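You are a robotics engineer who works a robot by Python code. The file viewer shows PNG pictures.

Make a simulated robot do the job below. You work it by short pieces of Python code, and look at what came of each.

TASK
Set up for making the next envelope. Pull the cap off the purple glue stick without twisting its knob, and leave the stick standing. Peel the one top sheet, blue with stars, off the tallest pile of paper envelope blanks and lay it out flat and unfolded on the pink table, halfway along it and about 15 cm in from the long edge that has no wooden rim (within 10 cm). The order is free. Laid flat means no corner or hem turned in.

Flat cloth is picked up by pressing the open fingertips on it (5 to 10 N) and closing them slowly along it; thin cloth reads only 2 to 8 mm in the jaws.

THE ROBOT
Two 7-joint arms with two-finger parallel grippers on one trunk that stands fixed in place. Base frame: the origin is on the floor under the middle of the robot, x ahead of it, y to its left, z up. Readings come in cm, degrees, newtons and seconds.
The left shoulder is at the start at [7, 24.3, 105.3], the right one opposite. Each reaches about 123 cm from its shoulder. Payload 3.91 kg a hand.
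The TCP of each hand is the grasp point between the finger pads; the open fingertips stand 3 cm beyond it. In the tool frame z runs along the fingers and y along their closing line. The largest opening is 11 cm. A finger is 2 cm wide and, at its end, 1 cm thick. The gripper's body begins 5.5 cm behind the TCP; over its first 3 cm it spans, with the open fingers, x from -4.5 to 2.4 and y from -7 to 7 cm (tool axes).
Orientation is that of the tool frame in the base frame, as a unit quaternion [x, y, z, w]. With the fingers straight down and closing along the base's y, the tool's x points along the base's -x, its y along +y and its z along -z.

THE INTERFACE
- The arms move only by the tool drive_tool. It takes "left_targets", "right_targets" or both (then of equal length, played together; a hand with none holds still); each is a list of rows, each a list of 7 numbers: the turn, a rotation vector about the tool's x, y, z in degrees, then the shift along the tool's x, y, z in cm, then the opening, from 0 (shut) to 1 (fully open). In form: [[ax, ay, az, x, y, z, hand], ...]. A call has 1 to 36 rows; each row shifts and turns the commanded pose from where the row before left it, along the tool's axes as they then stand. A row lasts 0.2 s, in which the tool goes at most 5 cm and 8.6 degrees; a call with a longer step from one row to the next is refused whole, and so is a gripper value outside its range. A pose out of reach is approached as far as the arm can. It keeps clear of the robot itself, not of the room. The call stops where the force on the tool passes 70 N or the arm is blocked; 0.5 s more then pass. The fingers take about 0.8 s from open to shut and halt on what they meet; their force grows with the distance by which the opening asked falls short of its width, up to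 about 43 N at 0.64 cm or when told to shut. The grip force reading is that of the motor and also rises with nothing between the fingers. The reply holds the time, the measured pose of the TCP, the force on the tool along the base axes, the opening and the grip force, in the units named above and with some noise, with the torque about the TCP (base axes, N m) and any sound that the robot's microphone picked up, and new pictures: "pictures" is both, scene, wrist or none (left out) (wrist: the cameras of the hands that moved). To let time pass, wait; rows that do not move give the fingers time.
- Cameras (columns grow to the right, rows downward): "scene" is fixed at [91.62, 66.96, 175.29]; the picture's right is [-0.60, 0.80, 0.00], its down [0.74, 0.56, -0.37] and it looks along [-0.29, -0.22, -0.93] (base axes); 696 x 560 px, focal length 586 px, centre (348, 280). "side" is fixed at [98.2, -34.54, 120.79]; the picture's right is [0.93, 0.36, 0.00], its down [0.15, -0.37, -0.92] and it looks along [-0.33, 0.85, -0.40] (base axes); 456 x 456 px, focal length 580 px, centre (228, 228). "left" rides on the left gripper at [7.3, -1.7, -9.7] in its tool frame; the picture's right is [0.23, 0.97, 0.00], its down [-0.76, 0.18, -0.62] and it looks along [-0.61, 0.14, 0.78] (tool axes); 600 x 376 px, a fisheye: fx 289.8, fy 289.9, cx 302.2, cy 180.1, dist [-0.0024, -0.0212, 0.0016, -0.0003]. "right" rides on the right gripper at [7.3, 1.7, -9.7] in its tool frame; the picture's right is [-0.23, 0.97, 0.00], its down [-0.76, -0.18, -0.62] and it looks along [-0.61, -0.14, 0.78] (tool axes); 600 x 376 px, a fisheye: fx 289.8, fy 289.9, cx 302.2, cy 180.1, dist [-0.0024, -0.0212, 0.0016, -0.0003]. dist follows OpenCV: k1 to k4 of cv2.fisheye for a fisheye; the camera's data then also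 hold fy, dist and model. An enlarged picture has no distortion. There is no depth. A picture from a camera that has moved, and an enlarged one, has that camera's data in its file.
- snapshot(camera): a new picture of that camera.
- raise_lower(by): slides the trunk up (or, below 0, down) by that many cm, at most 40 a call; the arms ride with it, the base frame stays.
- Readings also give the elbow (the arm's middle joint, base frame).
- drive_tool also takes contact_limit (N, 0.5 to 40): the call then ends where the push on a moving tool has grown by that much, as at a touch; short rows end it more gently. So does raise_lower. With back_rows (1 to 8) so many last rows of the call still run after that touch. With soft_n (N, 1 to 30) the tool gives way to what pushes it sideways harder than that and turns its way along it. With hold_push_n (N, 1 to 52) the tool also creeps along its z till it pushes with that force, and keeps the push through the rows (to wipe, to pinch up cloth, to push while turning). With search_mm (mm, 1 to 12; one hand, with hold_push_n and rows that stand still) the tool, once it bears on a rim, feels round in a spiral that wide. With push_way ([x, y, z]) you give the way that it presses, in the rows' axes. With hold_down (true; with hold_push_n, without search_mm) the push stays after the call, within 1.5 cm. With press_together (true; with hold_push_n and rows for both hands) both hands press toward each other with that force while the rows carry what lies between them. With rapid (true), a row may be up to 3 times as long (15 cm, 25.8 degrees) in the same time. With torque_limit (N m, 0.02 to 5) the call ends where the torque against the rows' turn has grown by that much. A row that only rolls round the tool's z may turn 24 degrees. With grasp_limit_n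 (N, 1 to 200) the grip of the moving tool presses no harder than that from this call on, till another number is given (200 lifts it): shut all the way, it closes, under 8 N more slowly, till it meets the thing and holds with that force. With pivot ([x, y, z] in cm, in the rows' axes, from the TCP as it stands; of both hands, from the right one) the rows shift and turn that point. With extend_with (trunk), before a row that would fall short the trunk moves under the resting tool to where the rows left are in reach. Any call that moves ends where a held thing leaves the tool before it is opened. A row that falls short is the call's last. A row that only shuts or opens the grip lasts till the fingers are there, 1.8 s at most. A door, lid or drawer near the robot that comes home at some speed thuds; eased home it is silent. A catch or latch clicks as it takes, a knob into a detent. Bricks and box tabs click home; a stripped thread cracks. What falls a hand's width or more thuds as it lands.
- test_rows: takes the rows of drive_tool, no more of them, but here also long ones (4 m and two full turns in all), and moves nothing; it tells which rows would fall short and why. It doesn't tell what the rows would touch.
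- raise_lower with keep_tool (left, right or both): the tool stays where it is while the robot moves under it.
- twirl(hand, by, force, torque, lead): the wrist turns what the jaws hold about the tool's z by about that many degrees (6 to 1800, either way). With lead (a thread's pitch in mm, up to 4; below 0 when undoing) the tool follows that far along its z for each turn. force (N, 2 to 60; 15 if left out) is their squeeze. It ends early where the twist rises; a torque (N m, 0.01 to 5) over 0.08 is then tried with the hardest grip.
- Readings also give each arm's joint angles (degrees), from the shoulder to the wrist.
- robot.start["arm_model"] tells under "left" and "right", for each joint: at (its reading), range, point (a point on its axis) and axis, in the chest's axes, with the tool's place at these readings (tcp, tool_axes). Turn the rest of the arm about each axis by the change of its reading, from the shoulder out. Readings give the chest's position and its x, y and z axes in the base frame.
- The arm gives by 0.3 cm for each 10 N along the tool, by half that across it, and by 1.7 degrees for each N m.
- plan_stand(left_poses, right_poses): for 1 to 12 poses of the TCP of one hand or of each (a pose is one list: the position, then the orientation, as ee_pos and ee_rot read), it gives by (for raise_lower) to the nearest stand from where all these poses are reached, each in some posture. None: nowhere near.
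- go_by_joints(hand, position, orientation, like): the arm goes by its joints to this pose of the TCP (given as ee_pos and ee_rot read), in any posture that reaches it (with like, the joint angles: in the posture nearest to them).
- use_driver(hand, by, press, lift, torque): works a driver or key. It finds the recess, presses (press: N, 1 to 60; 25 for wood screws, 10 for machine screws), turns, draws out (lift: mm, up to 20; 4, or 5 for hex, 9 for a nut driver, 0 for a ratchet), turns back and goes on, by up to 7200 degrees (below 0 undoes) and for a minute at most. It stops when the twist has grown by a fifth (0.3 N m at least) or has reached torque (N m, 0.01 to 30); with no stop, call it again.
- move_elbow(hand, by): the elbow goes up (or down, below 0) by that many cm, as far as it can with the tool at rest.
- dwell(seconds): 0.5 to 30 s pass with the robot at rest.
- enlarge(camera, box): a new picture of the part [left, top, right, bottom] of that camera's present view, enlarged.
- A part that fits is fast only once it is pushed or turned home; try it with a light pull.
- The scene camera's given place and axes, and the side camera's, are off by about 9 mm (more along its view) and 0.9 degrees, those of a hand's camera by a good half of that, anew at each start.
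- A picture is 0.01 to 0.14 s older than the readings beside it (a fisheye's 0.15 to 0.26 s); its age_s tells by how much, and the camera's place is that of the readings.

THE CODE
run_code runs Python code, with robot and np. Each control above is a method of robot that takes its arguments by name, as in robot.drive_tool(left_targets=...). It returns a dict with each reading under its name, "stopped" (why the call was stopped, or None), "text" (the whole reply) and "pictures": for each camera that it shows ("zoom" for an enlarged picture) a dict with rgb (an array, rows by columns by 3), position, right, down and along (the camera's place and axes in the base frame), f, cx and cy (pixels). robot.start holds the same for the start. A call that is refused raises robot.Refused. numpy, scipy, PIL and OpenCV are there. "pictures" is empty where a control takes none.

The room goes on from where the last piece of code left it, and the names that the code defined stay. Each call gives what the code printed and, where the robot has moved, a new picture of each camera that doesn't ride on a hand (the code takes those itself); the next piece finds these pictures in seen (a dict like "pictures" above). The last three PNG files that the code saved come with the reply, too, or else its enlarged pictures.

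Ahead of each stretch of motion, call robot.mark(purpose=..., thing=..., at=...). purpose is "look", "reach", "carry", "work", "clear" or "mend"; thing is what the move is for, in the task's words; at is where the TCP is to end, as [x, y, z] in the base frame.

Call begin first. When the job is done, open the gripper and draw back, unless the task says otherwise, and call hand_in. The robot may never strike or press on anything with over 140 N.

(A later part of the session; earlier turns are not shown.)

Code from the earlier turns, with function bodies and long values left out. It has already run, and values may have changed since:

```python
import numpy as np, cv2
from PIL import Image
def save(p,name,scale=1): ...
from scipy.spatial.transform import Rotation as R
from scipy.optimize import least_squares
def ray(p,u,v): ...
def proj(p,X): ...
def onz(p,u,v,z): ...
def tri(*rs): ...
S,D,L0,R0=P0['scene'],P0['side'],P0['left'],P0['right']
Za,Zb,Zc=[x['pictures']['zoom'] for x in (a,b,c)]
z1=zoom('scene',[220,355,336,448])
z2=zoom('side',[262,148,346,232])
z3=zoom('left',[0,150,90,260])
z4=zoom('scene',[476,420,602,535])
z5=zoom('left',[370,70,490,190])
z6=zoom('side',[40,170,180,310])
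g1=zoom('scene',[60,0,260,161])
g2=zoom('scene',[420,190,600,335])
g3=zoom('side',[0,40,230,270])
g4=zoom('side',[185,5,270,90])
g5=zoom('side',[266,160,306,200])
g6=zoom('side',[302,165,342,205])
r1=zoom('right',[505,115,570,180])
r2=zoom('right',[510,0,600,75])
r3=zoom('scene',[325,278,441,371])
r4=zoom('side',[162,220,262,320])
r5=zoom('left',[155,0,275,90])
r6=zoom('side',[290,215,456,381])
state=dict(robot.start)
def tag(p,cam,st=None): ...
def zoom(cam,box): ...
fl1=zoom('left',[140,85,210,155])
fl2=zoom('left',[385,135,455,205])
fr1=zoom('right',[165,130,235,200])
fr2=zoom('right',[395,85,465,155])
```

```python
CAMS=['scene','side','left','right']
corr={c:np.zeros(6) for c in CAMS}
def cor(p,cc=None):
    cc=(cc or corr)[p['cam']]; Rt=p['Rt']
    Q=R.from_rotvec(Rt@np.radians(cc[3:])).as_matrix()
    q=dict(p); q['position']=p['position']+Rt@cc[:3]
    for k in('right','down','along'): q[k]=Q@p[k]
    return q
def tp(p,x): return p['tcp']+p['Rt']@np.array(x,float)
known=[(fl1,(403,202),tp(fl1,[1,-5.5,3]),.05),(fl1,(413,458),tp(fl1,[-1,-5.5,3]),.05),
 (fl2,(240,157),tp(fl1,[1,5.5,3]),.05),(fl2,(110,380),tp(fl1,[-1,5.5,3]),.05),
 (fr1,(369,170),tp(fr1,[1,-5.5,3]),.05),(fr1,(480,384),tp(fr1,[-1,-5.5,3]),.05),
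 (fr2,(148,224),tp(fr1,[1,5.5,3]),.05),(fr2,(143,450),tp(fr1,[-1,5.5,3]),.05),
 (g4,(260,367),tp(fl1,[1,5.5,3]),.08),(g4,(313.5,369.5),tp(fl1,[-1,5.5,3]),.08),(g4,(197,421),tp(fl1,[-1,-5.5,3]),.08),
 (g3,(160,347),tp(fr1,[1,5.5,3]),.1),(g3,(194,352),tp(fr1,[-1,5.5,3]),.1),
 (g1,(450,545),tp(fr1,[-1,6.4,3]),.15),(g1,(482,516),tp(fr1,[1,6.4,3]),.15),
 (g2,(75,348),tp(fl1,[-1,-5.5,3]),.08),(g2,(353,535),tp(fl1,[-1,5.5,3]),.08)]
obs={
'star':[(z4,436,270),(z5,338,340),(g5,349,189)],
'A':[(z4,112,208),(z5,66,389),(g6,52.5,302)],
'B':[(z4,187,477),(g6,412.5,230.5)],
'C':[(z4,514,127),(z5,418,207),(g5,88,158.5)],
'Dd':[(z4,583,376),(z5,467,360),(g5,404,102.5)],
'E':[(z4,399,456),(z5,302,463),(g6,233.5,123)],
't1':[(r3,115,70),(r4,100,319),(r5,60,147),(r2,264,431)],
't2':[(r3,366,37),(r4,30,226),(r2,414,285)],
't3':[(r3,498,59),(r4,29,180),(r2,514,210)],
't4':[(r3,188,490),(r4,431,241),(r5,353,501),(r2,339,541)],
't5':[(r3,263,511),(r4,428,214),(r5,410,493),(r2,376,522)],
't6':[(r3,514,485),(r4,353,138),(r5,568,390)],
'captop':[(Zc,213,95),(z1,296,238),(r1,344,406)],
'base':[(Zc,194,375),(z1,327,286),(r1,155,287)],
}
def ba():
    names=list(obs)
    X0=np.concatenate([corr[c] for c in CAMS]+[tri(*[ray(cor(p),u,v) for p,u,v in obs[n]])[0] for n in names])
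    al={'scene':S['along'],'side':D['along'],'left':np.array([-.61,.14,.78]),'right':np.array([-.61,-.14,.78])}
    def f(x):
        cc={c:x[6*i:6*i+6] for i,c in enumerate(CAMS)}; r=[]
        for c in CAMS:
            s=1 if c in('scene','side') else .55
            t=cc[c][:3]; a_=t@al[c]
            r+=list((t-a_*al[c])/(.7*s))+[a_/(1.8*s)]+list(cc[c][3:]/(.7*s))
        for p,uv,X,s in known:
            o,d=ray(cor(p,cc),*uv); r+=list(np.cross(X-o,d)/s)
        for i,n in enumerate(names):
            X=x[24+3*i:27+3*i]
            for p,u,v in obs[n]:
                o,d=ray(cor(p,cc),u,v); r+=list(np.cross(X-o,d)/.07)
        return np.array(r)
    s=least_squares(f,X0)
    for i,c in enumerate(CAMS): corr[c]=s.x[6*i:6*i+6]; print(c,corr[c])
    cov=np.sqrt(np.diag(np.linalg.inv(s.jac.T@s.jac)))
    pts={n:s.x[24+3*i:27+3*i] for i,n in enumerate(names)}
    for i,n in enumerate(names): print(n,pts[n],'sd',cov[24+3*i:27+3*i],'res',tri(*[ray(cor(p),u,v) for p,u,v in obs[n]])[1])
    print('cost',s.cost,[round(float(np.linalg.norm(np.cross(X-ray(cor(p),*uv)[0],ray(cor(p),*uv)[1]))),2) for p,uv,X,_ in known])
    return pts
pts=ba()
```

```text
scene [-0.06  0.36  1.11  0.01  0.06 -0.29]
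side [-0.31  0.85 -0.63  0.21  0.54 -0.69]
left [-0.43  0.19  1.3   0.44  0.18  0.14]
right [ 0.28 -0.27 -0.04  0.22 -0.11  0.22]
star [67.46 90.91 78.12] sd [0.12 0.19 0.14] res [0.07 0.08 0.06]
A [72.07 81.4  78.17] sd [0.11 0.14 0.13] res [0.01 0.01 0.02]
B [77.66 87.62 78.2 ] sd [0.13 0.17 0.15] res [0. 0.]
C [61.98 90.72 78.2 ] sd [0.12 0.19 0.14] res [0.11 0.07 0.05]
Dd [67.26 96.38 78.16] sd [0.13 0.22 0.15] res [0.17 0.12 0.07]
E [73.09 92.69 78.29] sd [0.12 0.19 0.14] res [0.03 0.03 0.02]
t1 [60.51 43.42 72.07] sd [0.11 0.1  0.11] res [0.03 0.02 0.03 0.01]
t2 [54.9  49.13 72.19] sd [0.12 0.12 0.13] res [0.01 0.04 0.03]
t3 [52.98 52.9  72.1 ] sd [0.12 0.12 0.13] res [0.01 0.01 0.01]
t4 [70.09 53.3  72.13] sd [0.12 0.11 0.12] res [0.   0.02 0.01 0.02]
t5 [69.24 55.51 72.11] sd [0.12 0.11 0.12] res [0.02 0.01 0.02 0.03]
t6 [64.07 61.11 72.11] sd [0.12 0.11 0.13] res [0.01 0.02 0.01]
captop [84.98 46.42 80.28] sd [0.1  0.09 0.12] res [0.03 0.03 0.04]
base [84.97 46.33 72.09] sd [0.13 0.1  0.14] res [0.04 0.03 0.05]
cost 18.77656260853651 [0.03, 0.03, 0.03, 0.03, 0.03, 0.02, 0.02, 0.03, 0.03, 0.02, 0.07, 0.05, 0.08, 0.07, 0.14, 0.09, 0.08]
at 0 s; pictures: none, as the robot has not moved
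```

```python
ZT=72.05
cf=onz(cor(z3),83,214,ZT); cn=onz(cor(z6),58,171,ZT)
e1=onz(cor(S),0,266,ZT); e2=onz(cor(S),480,204,ZT)
ul=(e1-e2)/np.linalg.norm(e1-e2); un=np.array([-ul[1],ul[0],0])
print(cf,cn,e1,e2,ul,un,'len',(cf-cn)@ul,[(x-e1)@un for x in (cf,cn)])
mid=e1+ul*(((cf+cn)/2-e1)@ul); GOAL=mid+15*un; print('goal',GOAL)
from scipy.spatial.transform import Slerp
from scipy.special import comb
def upd(r):
    for k,v in r.items():
        if k!='pictures': state[k]=v
    return r
def pose(h): return np.array(state[h+'_ee_pos'],float),R.from_quat(state[h+'_ee_rot'])
grip={'left':1.0,'right':1.0}
def Rdown(yaw): return R.from_euler('z',yaw,degrees=True)*R.from_quat([0,1,0,0])
def ease(t,a=.25):
    v=1/(1-a)
    return np.where(t<a,v*t*t/(2*a),np.where(t>1-a,1-v*(1-t)**2/(2*a),v*(t-a/2)))
def path(h,ctrl,Rg=None,g=None,n=None,start=None,vmax=4.2,wmax=7.5,rot_end=1.0,rot_start=0.0):
    p0,R0_=start or pose(h); Rg=R0_ if Rg is None else Rg; g0=grip[h]; g=g0 if g is None else g
    C=np.array([p0]+[np.array(c,float) for c in ctrl]); m=len(C)-1
    u=np.linspace(0,1,400); B=sum(comb(m,i)*((1-u)**(m-i)*u**i)[:,None]*C[i] for i in range(m+1))
    s=np.r_[0,np.cumsum(np.linalg.norm(np.diff(B,axis=0),axis=1))]; ang=np.degrees((R0_.inv()*Rg).magnitude())
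    if n is None: n=int(max(3,np.ceil(s[-1]/vmax/.75),np.ceil(ang/wmax/.75/(rot_end-rot_start))))
    e=ease(np.arange(1,n+1)/n); sl=Slerp([0,1],R.concatenate([R0_,Rg]))
    Ps=np.stack([np.interp(e*s[-1],s,B[:,k]) for k in range(3)],1)
    return [(p0,R0_,g0)]+[(Ps[i],sl(float(np.clip((e[i]-rot_start)/(rot_end-rot_start),0,1))),g0+(g-g0)*e[i]) for i in range(n)]
def rows(P):
    out=[]
    for (p0,R0_,_),(p1,R1,g) in zip(P[:-1],P[1:]):
        out.append([float(x) for x in np.r_[(R0_.inv()*R1).as_rotvec(degrees=True),R0_.inv().apply(p1-p0),np.clip(g,0,1)]])
    return out
def drive(L=None,Rr=None,show=True,**kw):
    if L is not None: kw['left_targets']=L
    if Rr is not None: kw['right_targets']=Rr
    r=upd(robot.drive_tool(**kw))
    if L is not None: grip['left']=L[-1][6]
    if Rr is not None: grip['right']=Rr[-1][6]
    if show: print(r['text'])
    return r
def snap(cam): return tag(robot.snapshot(camera=cam)['pictures'][cam],cam)
def zoomat(cam,X,half):
    p=snap(cam) if cam in('left','right') else {'scene':S,'side':D}[cam]
    u,v=proj(cor(p),X); H,W=p['rgb'].shape[:2]
    u=np.clip(u,half,W-half); v=np.clip(v,half,H-half)
    return zoom(cam,[u-half,v-half,u+half,v+half])
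ab=(pts['A']+pts['B'])/2; ax=(pts['C']+pts['Dd'])/2-ab; ax[2]=0; ax/=np.linalg.norm(ax)
yaw=np.degrees(np.arctan2(ax[1],ax[0]))-90
pin=ab+ax*4.4; hov=np.r_[pin[:2],82.5]; print(yaw,pin)
P=path('left',[np.r_[pin[:2],100],hov],Rdown(yaw),6/11)
print(len(P),robot.test_rows(left_targets=rows(P))['text'])
```

```text
[111.75 -28.72  72.05] [22.56 61.06 72.05] [ 96.34 -12.78  72.05] [29.42 54.3  72.05] [ 0.71 -0.71  0.  ] [0.71 0.71 0.  ] len 126.55497562865419 [np.float64(-0.3524387147842247), np.float64(-0.08192197567983692)]
goal [77.93 26.92 72.05]
48.585265436315325 [71.57 87.42 78.19]
13 every row is in reach
at 0 s; pictures: scene, side
```

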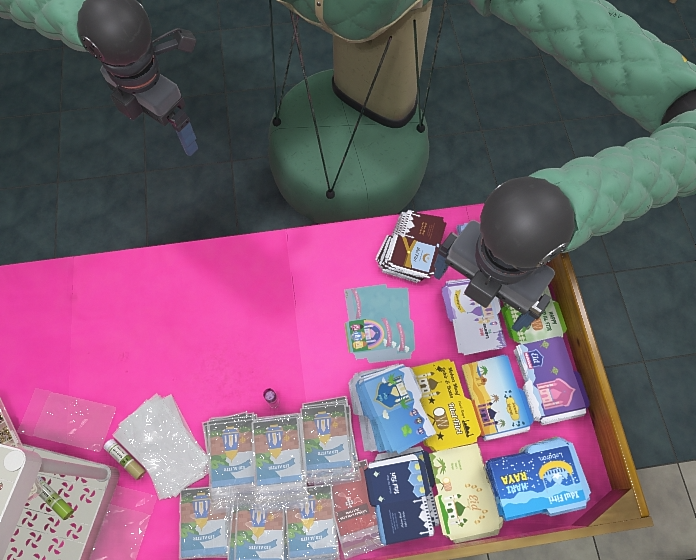

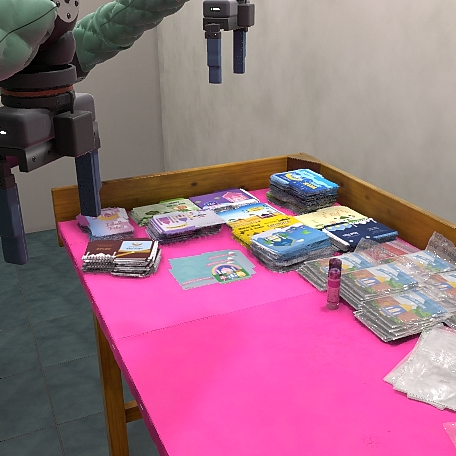

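```python
robot.mark(purpose='reach',thing='top sheet, blue with stars',at=[float(pin[0]),float(pin[1]),81.2])
r=drive(L=rows(P))
pl=snap('left'); save(pl,'a.png',2)
q=zoomat('side',pin+[0,0,2],45); save(q,'b.png',2)
```

```text
time: 3.5
left_ee_pos: [71.55, 87.38, 82.81]
left_ee_rot: [-0.413, 0.911, 0.0, 0.0]
left_ft_force: [-0.6, -0.4, 0.6]
left_wrist_torque: [0.05, -0.01, 0.02]
left_width: 6.11
left_grip_force: 0.1
left_joint angles: [57.3, 75.6, -49.1, 70.4, 79.6, -95.3, 40.3]
left_elbow: [21.82, 76.16, 98.66]
right_ee_pos: [63.47, 9.33, 99.85]
right_ee_rot: [0.0, 1.0, -0.001, -0.001]
right_ft_force: [-0.8, 0.8, -0.7]
right_wrist_torque: [0.01, -0.02, -0.01]
right_width: 11.01
right_grip_force: 0.0
right_joint angles: [88.2, 19.5, -72.2, 109.7, -86.1, 106.6, -89.6]
right_elbow: [58.9, -38.96, 104.75]
left joints allow a turn about the tool's z of: [210.0, -130.0]
trunk travel left (down, up): [-49.8, 44.2]
chest position: [0.9, 0.53, 105.15]
chest axes: [[1.0, -0.0001, -0.0088], [0.0, 1.0, -0.005], [0.0088, 0.005, 0.9999]]
at 4 s; pictures: scene, side, a.png, b.png
```

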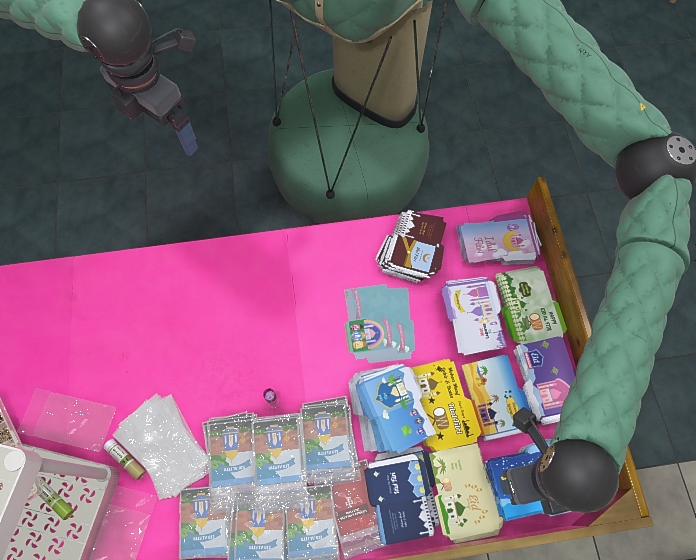

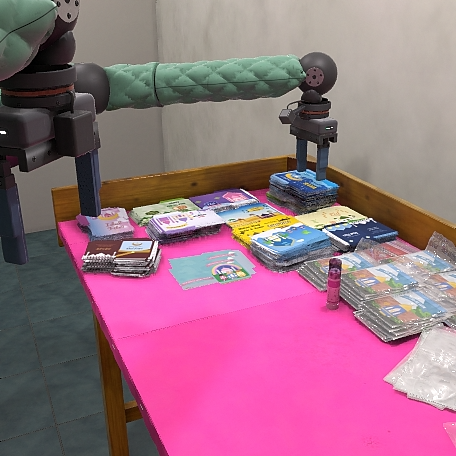

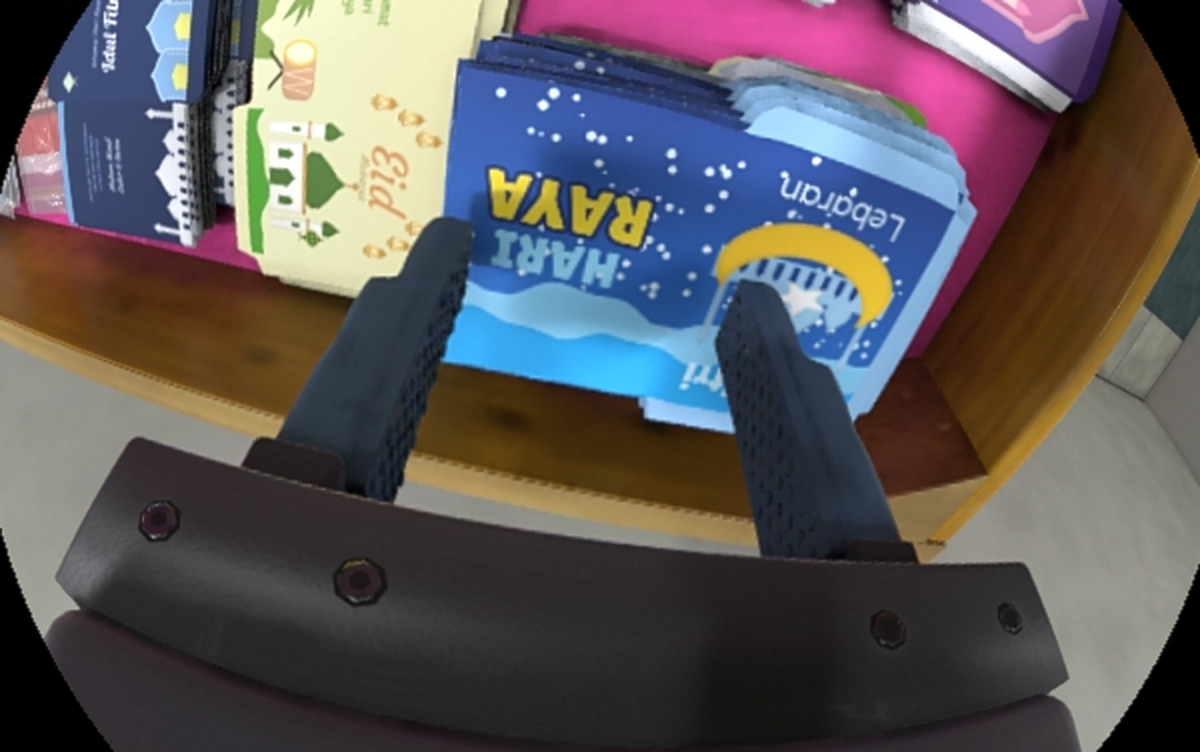

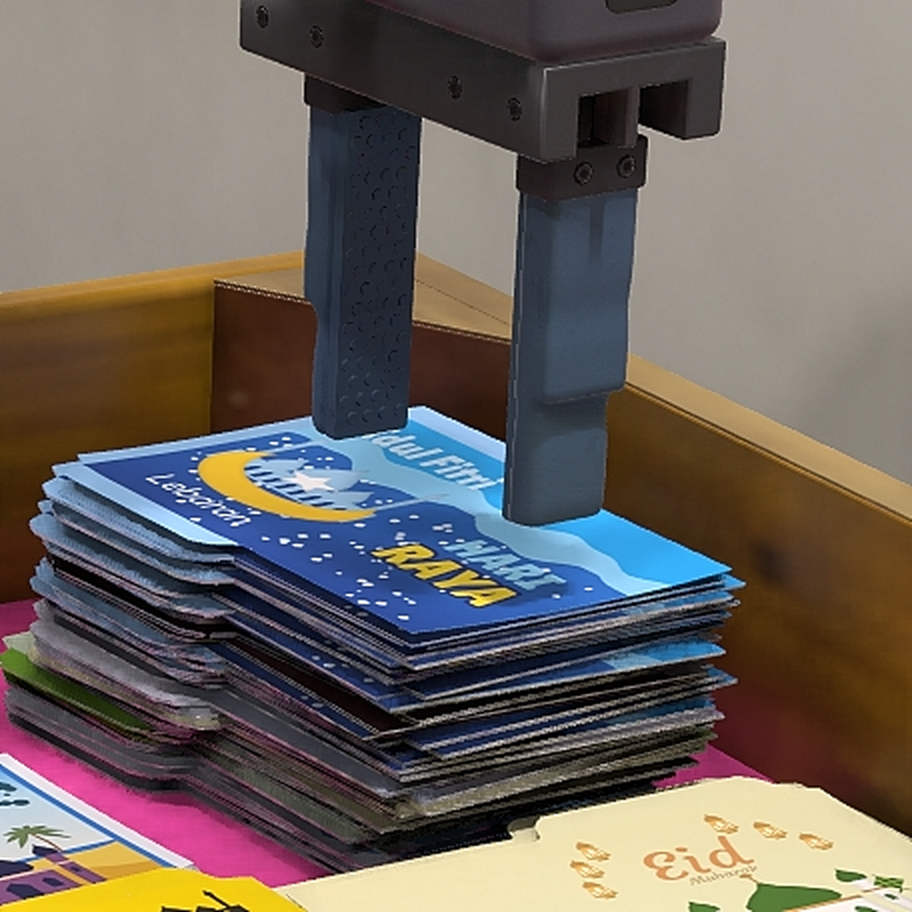

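```python
g0=6/11
r=drive(L=[[0,0,0,0,0,.4,g0]]*3+[[0,0,0,0,0,.12,g0]]*10,contact_limit=3,show=False)
print(r['stopped'],r['left_ee_pos'],r['left_ft_force'],r['left_wrist_torque'])
if r['stopped']:
    robot.mark(purpose='work',thing='top sheet, blue with stars',at=[float(x) for x in r['left_ee_pos']])
    r=drive(L=[[0,0,0,0,0,0,g0]]*3+[[0,0,0,0,0,0,float(w/11)] for w in np.linspace(5.65,3.2,8)],hold_push_n=7)
pl=snap('left'); save(pl,'a.png',2)
q=zoomat('side',pin+[0,0,2],45); save(q,'b.png',2)
```

```text
stopped in row 11 (left hand): the force on the tool changed by as much as was asked; the commanded pose now lies on the row's line, as far along as the tool got [71.45, 87.37, 81.05] [-0.5, -0.1, 1.1] [0.03, -0.01, -0.02]
time: 10.6
left_ee_pos: [71.43, 87.38, 81.01]
left_ee_rot: [-0.413, 0.911, 0.001, -0.002]
left_ft_force: [0.8, 0.4, 5.5]
left_mean force: [-0.14, 0.05, 6.65]
left_wrist_torque: [0.01, -0.04, -0.01]
left_width: 3.13
left_grip_force: 0.5
left_joint angles: [55.7, 75.4, -49.1, 70.2, 79.5, -93.9, 40.3]
left_elbow: [21.9, 76.0, 98.15]
right_ee_pos: [63.48, 9.33, 99.83]
right_ee_rot: [0.0, 1.0, -0.001, -0.001]
right_ft_force: [0.8, 0.3, -0.8]
right_mean force: [0.04, 0.13, 0.16]
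right_wrist_torque: [0.01, -0.03, 0.02]
right_width: 11.01
right_grip_force: 0.0
right_joint angles: [88.2, 19.5, -72.3, 109.6, -86.1, 106.6, -89.7]
right_elbow: [59.32, -39.05, 104.98]
left joints allow a turn about the tool's z of: [210.0, -130.0]
trunk travel left (down, up): [-49.8, 44.2]
chest position: [0.9, 0.39, 105.15]
chest axes: [[1.0, 0.0, -0.0084], [0.0, 1.0, -0.0044], [0.0084, 0.0044, 1.0]]
at 11 s; pictures: scene, side, a.png, b.png
```

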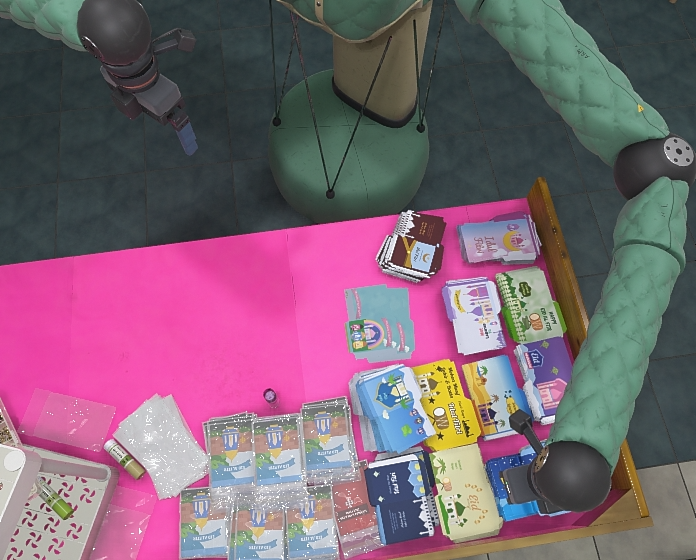

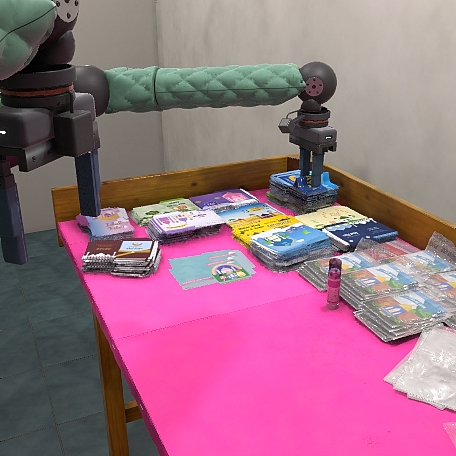

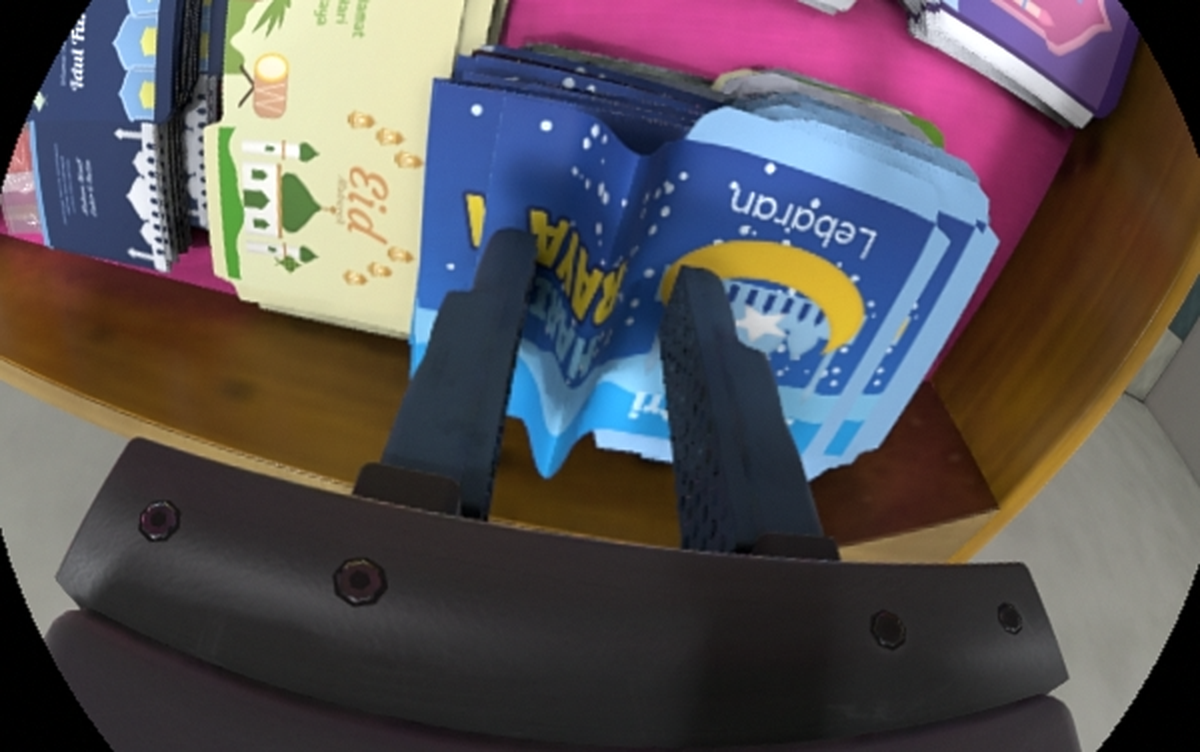

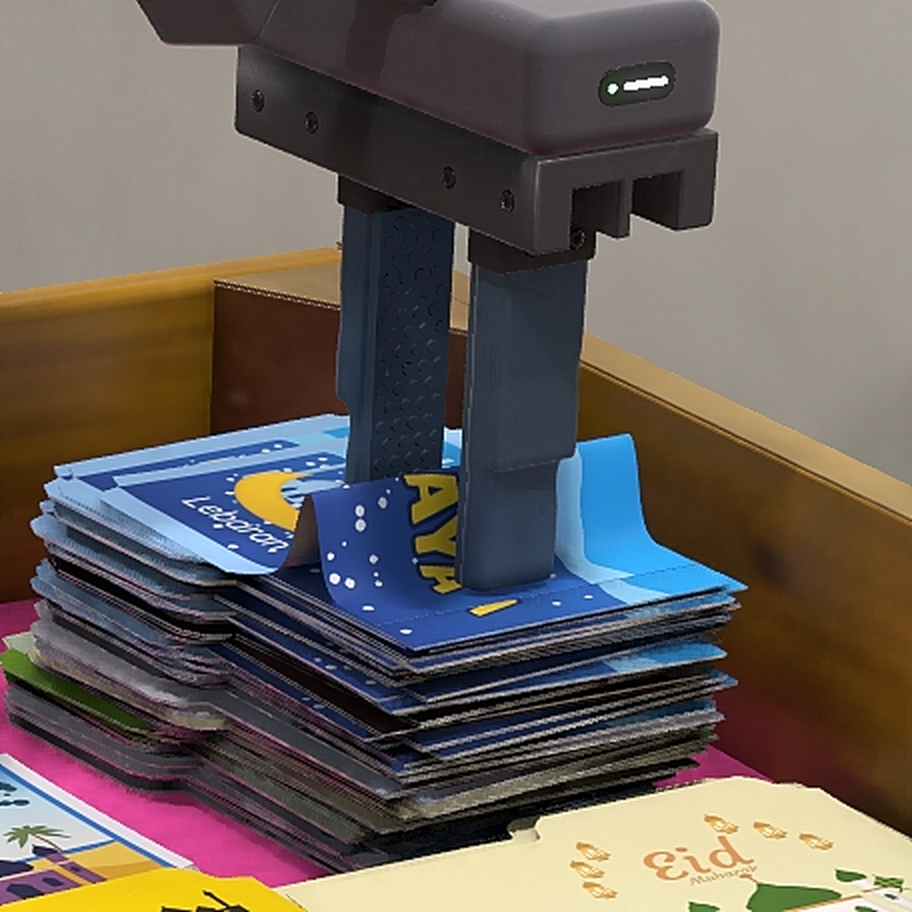

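```python
r=drive(L=[[0,0,0,0,0,0,float(w/11)] for w in np.linspace(2.8,0,8)]+[[0,0,0,0,0,0,0]]*3,hold_push_n=6,grasp_limit_n=15)
pl=snap('left'); save(pl,'a.png',2)
q=zoomat('side',pin+[0,0,2],45); save(q,'b.png',2)
```

```text
time: 13.5
left_ee_pos: [71.48, 87.37, 81.01]
left_ee_rot: [-0.413, 0.911, 0.0, -0.002]
left_ft_force: [0.0, -1.2, 5.7]
left_mean force: [-0.14, 0.0, 6.08]
left_wrist_torque: [-0.03, 0.02, -0.02]
left_width: 0.2
left_grip_force: 13.5
left_joint angles: [55.6, 75.2, -48.9, 70.1, 79.5, -93.9, 40.2]
left_elbow: [21.85, 75.91, 98.03]
right_ee_pos: [63.47, 9.33, 99.85]
right_ee_rot: [0.0, 1.0, -0.001, -0.001]
right_ft_force: [-0.2, 0.2, -0.2]
right_mean force: [-0.07, 0.05, 0.1]
right_wrist_torque: [-0.01, 0.03, 0.01]
right_width: 11.01
right_grip_force: 0.1
right_joint angles: [88.2, 19.5, -72.2, 109.6, -86.1, 106.6, -89.7]
right_elbow: [59.32, -39.05, 104.98]
left joints allow a turn about the tool's z of: [210.0, -130.0]
trunk travel left (down, up): [-49.8, 44.2]
chest position: [0.9, 0.39, 105.15]
chest axes: [[1.0, 0.0, -0.0084], [-0.0001, 1.0, -0.0044], [0.0084, 0.0044, 1.0]]
at 14 s; pictures: scene, side, a.png, b.png
```

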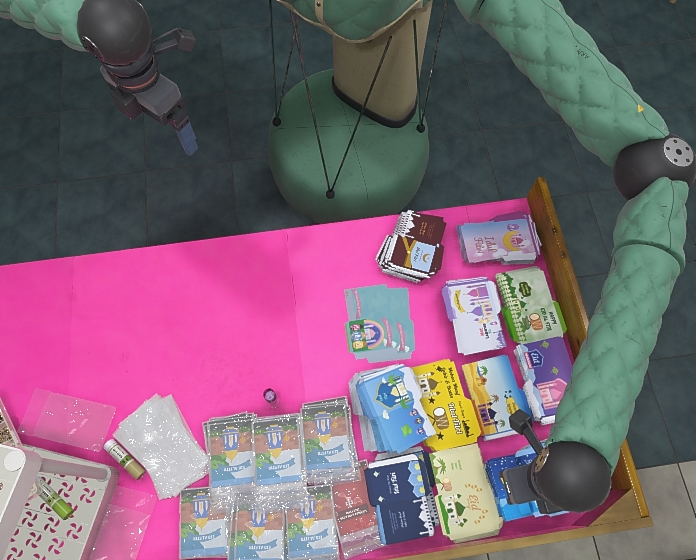

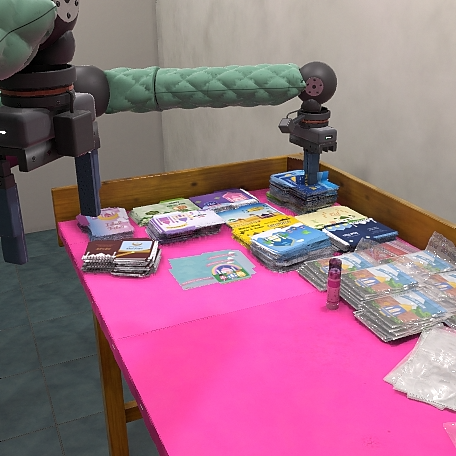

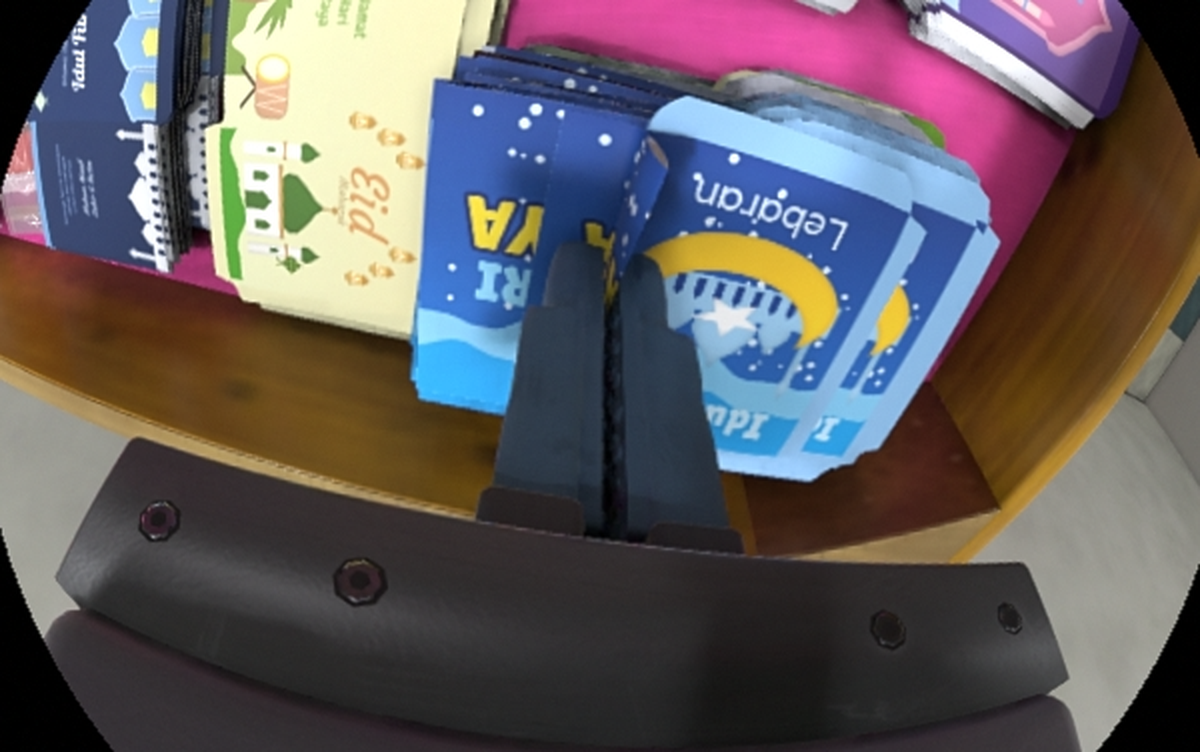

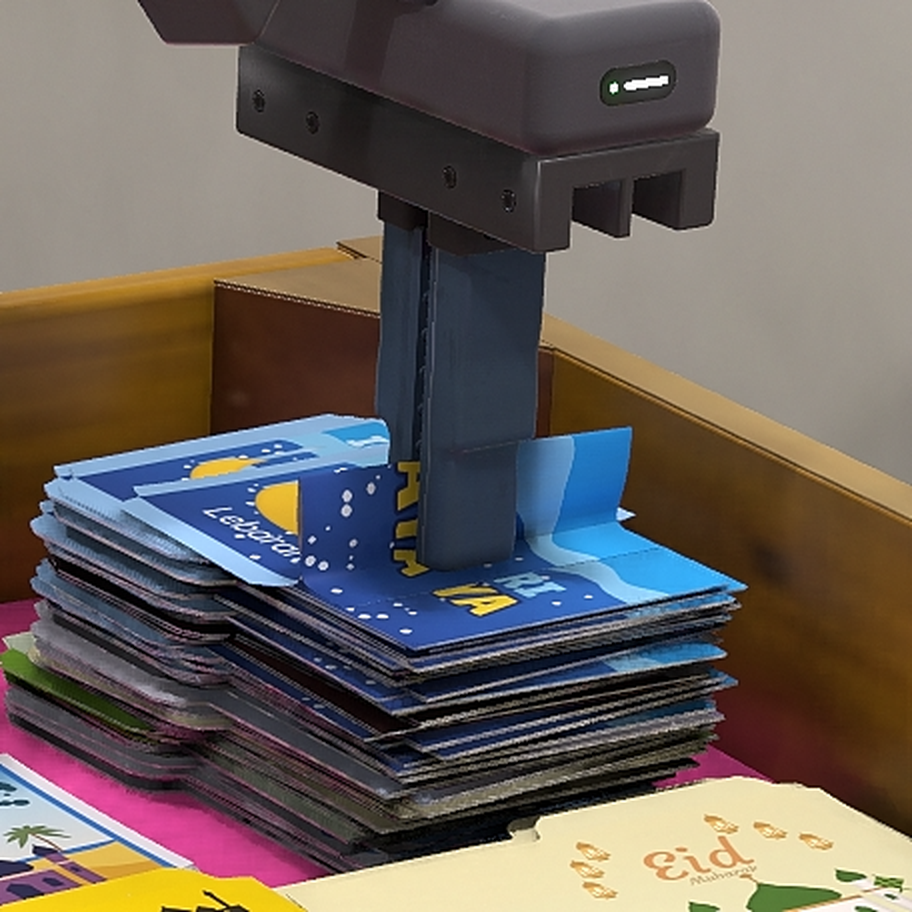

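```python
lay=GOAL-ax*2.5; lay[2]=75.3
robot.mark(purpose='carry',thing='top sheet, blue with stars',at=[float(x) for x in lay])
p,Rl=pose('left')
P=path('left',[p+[0,0,8],p+[1.0,-4,12]],n=8)
r=drive(L=rows(P))
pl=snap('left'); save(pl,'a.png',2)
q=zoomat('side',pose('left')[0]+[0,0,-8],65); save(q,'b.png',2)
```

```text
time: 15.9
left_ee_pos: [72.26, 83.29, 92.55]
left_ee_rot: [-0.412, 0.911, 0.001, -0.003]
left_ft_force: [0.3, -0.1, 0.6]
left_wrist_torque: [-0.01, 0.01, 0.02]
left_width: 0.2
left_grip_force: 13.6
left_joint angles: [63.1, 74.3, -45.2, 74.6, 77.6, -105.6, 44.5]
left_elbow: [23.7, 75.89, 99.95]
right_ee_pos: [63.48, 9.32, 99.85]
right_ee_rot: [0.0, 1.0, -0.001, -0.001]
right_ft_force: [0.6, -0.8, -0.8]
right_wrist_torque: [0.01, 0.0, 0.0]
right_width: 11.01
right_grip_force: 0.0
right_joint angles: [88.3, 19.5, -72.2, 109.7, -86.1, 106.6, -89.6]
right_elbow: [59.5, -38.9, 104.88]
left joints allow a turn about the tool's z of: [210.0, -130.0]
trunk travel left (down, up): [-49.8, 44.2]
chest position: [0.96, 0.39, 105.19]
chest axes: [[1.0, -0.0001, -0.009], [0.0, 1.0, -0.0048], [0.009, 0.0048, 0.9999]]
at 16 s; pictures: scene, side, a.png, b.png
```

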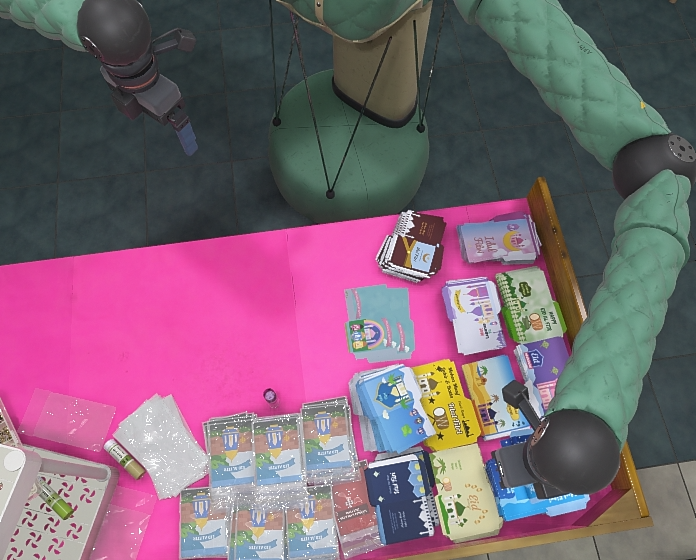

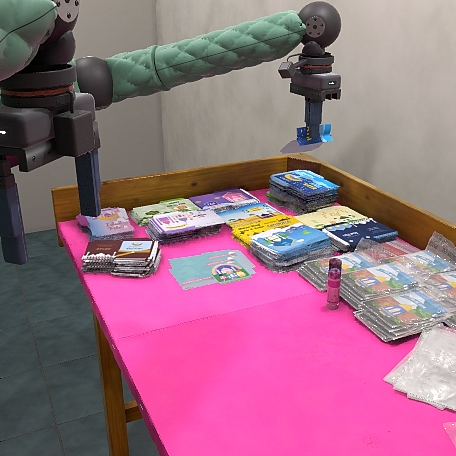

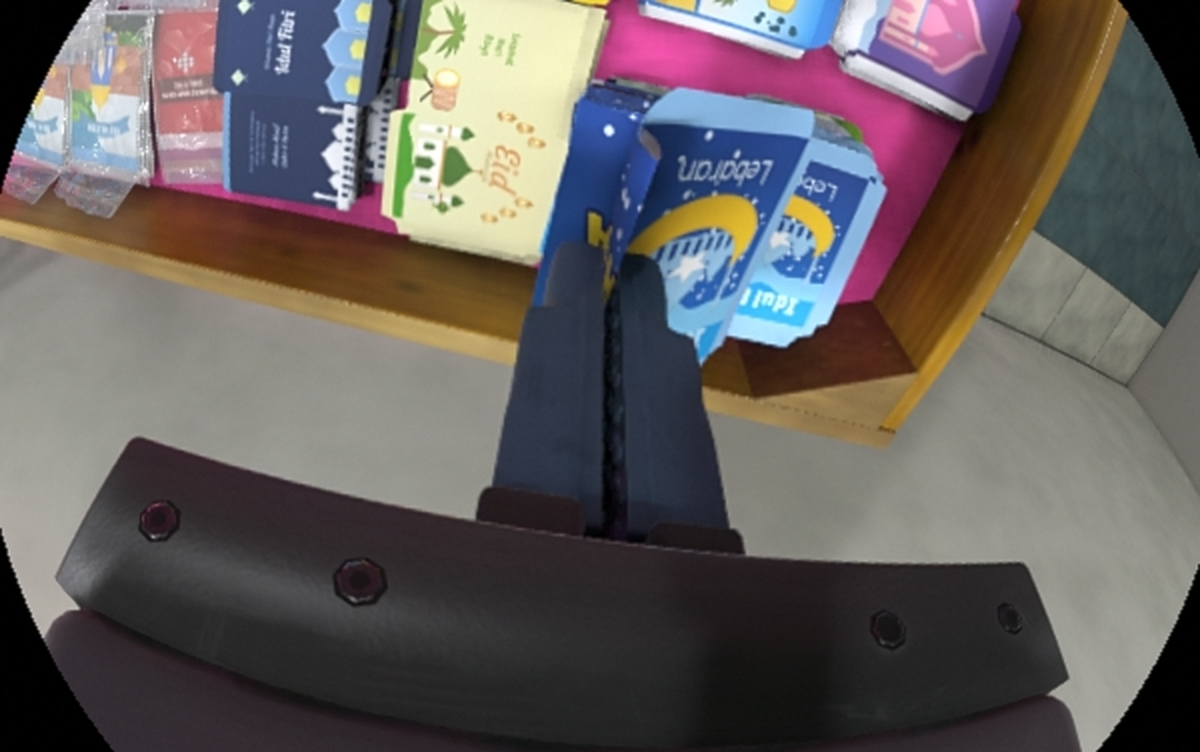

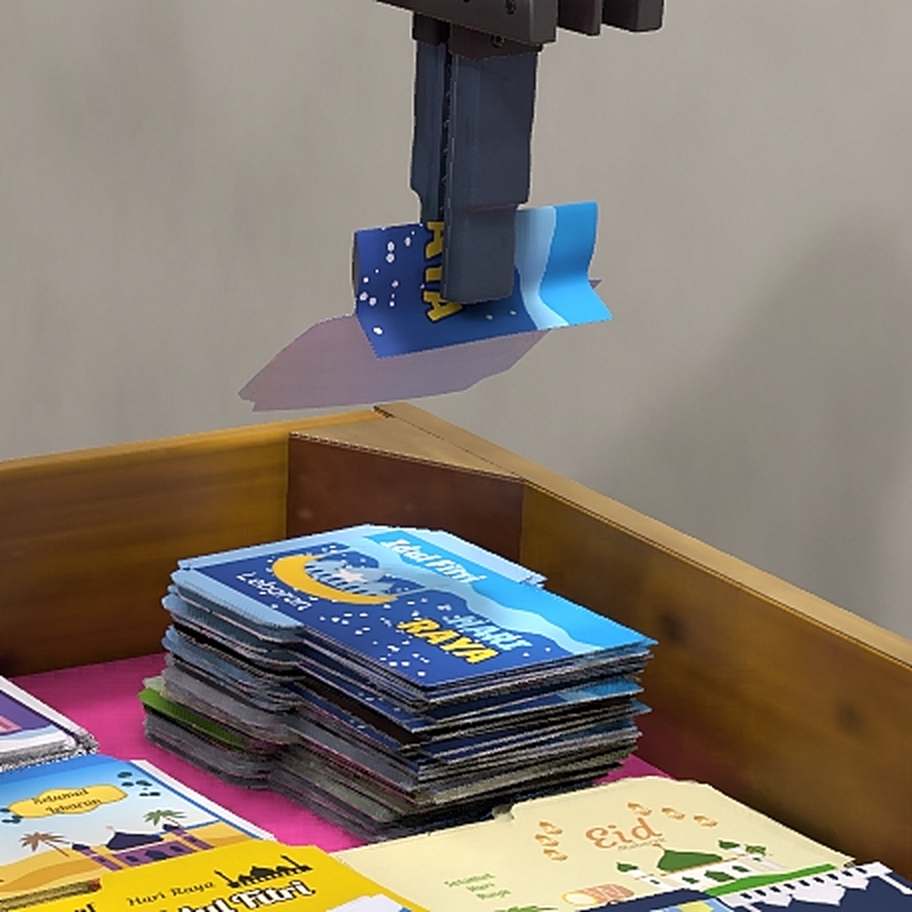

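```python
p,Rl=pose('left')
P=path('left',[[72,55,95],np.r_[(lay+ax*11)[:2],90],np.r_[lay[:2],77.3]],Rdown(45),vmax=4.0)
for a_,_,_ in P[::2]: print(a_, round(np.linalg.norm(a_[:2]-pts['base'][:2]),1))
t=robot.test_rows(left_targets=rows(P))['text']; print(t)
if 'every row' in t:
    r=drive(L=rows(P))
    pl=snap('left'); save(pl,'a.png',2)
    q=zoomat('side',pose('left')[0]+[0,0,-3],75); save(q,'b.png',2)
```

```text
[72.26 83.29 92.55] 39.1
[72.25 81.89 92.67] 37.8
[72.21 77.67 92.94] 33.8
[72.16 70.72 93.15] 27.5
[72.17 62.97 92.97] 21.0
[72.33 55.26 92.26] 15.5
[72.74 47.65 90.91] 12.3
[73.57 40.27 88.71] 12.9
[75.1  33.45 85.4 ] 16.2
[77.32 28.31 81.32] 19.6
[79.13 25.91 78.35] 21.2
[79.8  25.26 77.3 ] 21.7
every row is in reach
time: 21.1
left_ee_pos: [80.02, 25.2, 77.31]
left_ee_rot: [-0.382, 0.924, -0.003, 0.003]
left_ft_force: [-0.8, 0.3, -0.3]
left_wrist_torque: [0.03, 0.0, 0.01]
left_width: 0.2
left_grip_force: 13.2
left_joint angles: [64.9, 45.4, -64.2, 100.6, 73.2, -99.4, 94.6]
left_elbow: [44.18, 60.5, 89.68]
right_ee_pos: [63.48, 9.33, 99.84]
right_ee_rot: [0.0, 1.0, -0.001, -0.001]
right_ft_force: [0.1, 0.2, 0.5]
right_wrist_torque: [0.01, 0.01, 0.0]
right_width: 11.01
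right_grip_force: 0.0
right_joint angles: [88.4, 19.2, -72.3, 109.6, -86.1, 106.7, -89.4]
right_elbow: [59.28, -38.5, 105.23]
left joints allow a turn about the tool's z of: [260.0, -80.0]
trunk travel left (down, up): [-49.8, 44.2]
chest position: [1.15, 0.29, 105.15]
chest axes: [[0.9999, -0.0001, -0.0104], [0.0001, 1.0, -0.0023], [0.0104, 0.0023, 0.9999]]
at 21 s; pictures: scene, side, a.png, b.png
```

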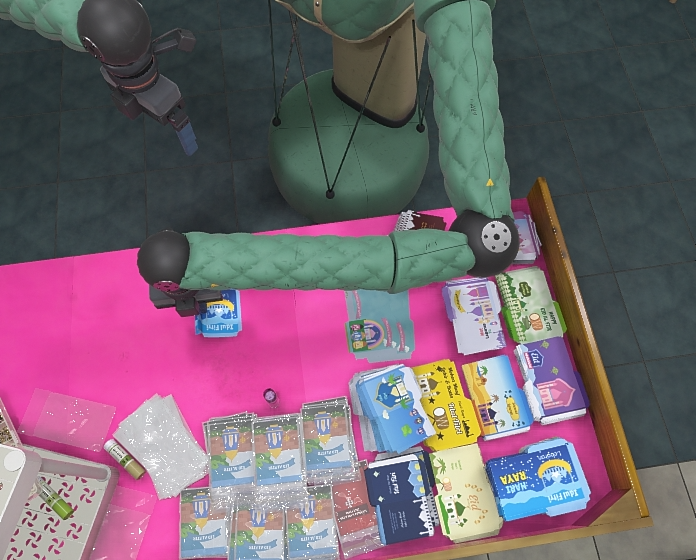

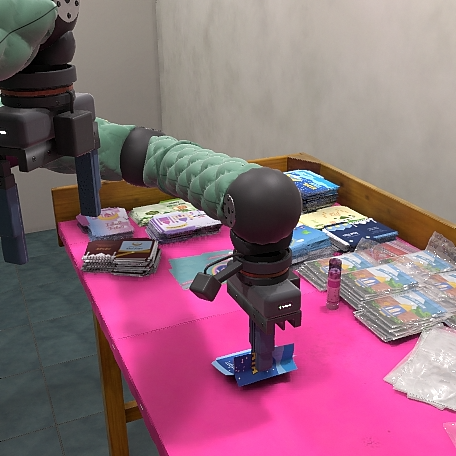

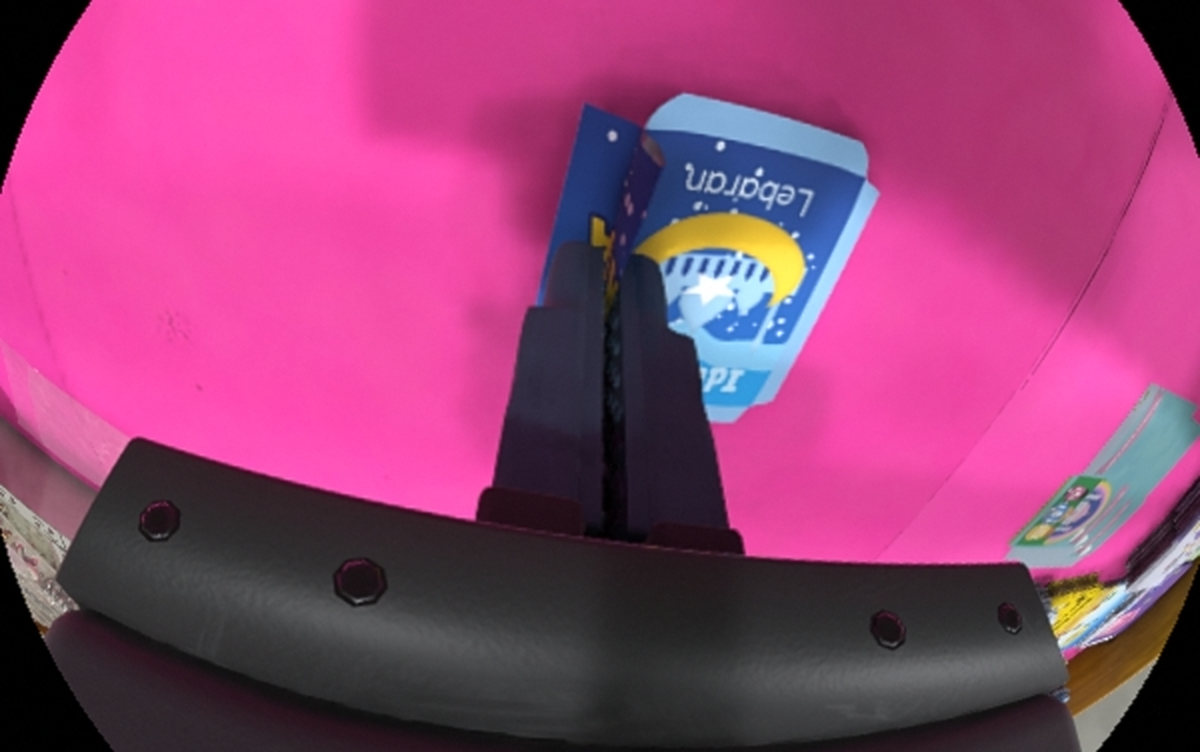

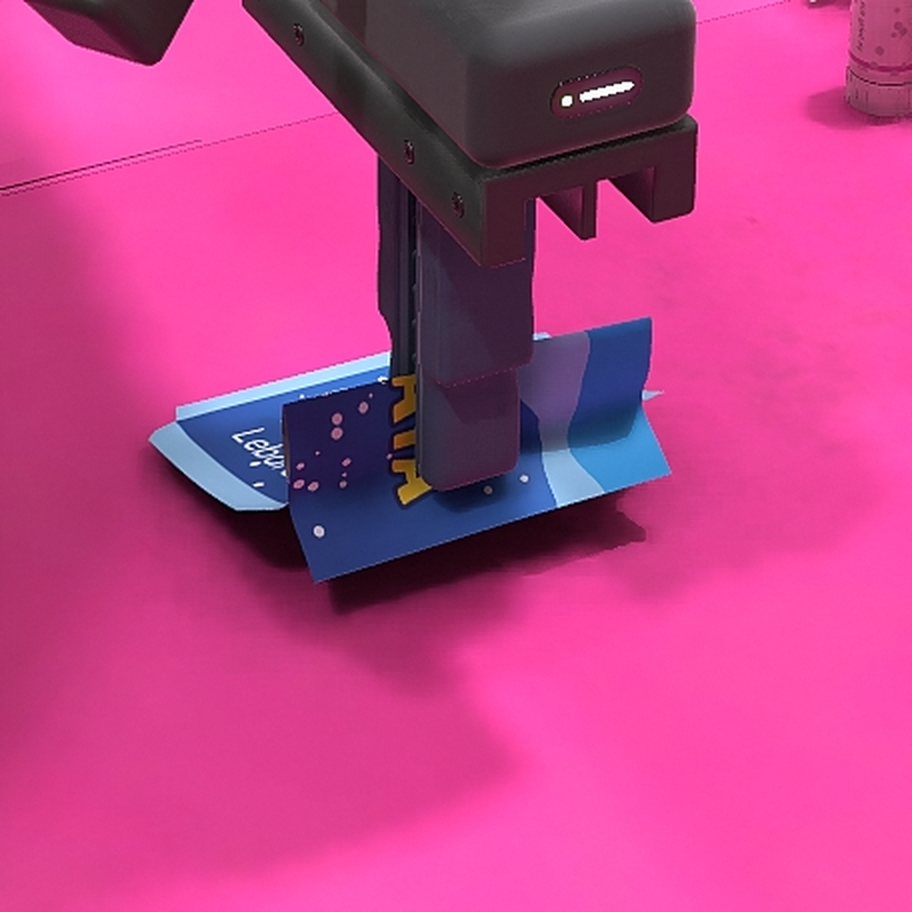

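```python
r=drive(L=[[0,0,0,0,0.08,.4,0]]*4+[[0,0,0,0,0,.12,0]]*10,contact_limit=3,show=False)
print(r['stopped'],r['left_ee_pos'],r['left_ft_force'],r['left_wrist_torque'])
if r['stopped'] and r['left_ee_pos'][2]<75.6:
    robot.mark(purpose='work',thing='top sheet, blue with stars',at=[float(x) for x in r['left_ee_pos']])
    r=drive(L=[[0,0,0,0,0,0,float(w/11)] for w in np.linspace(.7,5.6,9)])
pl=snap('left'); save(pl,'a.png',2)
q=zoomat('side',pose('left')[0]+[0,0,-2],75); save(q,'b.png',2)
```

```text
stopped in row 12 (left hand): the force on the tool changed by as much as was asked; the commanded pose now lies on the row's line, as far along as the tool got [79.77, 25.51, 75.04] [0.6, -0.3, 0.9] [0.0, 0.0, 0.02]
time: 27.2
left_ee_pos: [79.8, 25.54, 75.03]
left_ee_rot: [-0.382, 0.924, 0.001, -0.001]
left_ft_force: [-0.2, 0.5, 0.5]
left_mean force: [-0.02, -0.12, 0.47]
left_wrist_torque: [-0.01, -0.01, 0.0]
left_width: 5.64
left_grip_force: 0.1
left_joint angles: [63.4, 45.4, -64.5, 100.0, 72.2, -98.4, 93.9]
left_elbow: [43.65, 60.39, 88.5]
right_ee_pos: [63.48, 9.33, 99.84]
right_ee_rot: [0.0, 1.0, -0.001, -0.001]
right_ft_force: [0.6, 0.1, -0.1]
right_mean force: [-0.03, 0.02, 0.04]
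right_wrist_torque: [-0.04, 0.0, -0.01]
right_width: 11.01
right_grip_force: 0.1
right_joint angles: [88.4, 19.2, -72.3, 109.6, -86.1, 106.7, -89.4]
right_elbow: [59.28, -38.5, 105.23]
left joints allow a turn about the tool's z of: [260.0, -80.0]
trunk travel left (down, up): [-49.8, 44.2]
chest position: [1.15, 0.29, 105.15]
chest axes: [[0.9999, 0.0, -0.0103], [0.0, 1.0, -0.0023], [0.0103, 0.0023, 0.9999]]
at 27 s; pictures: scene, side, a.png, b.png
```

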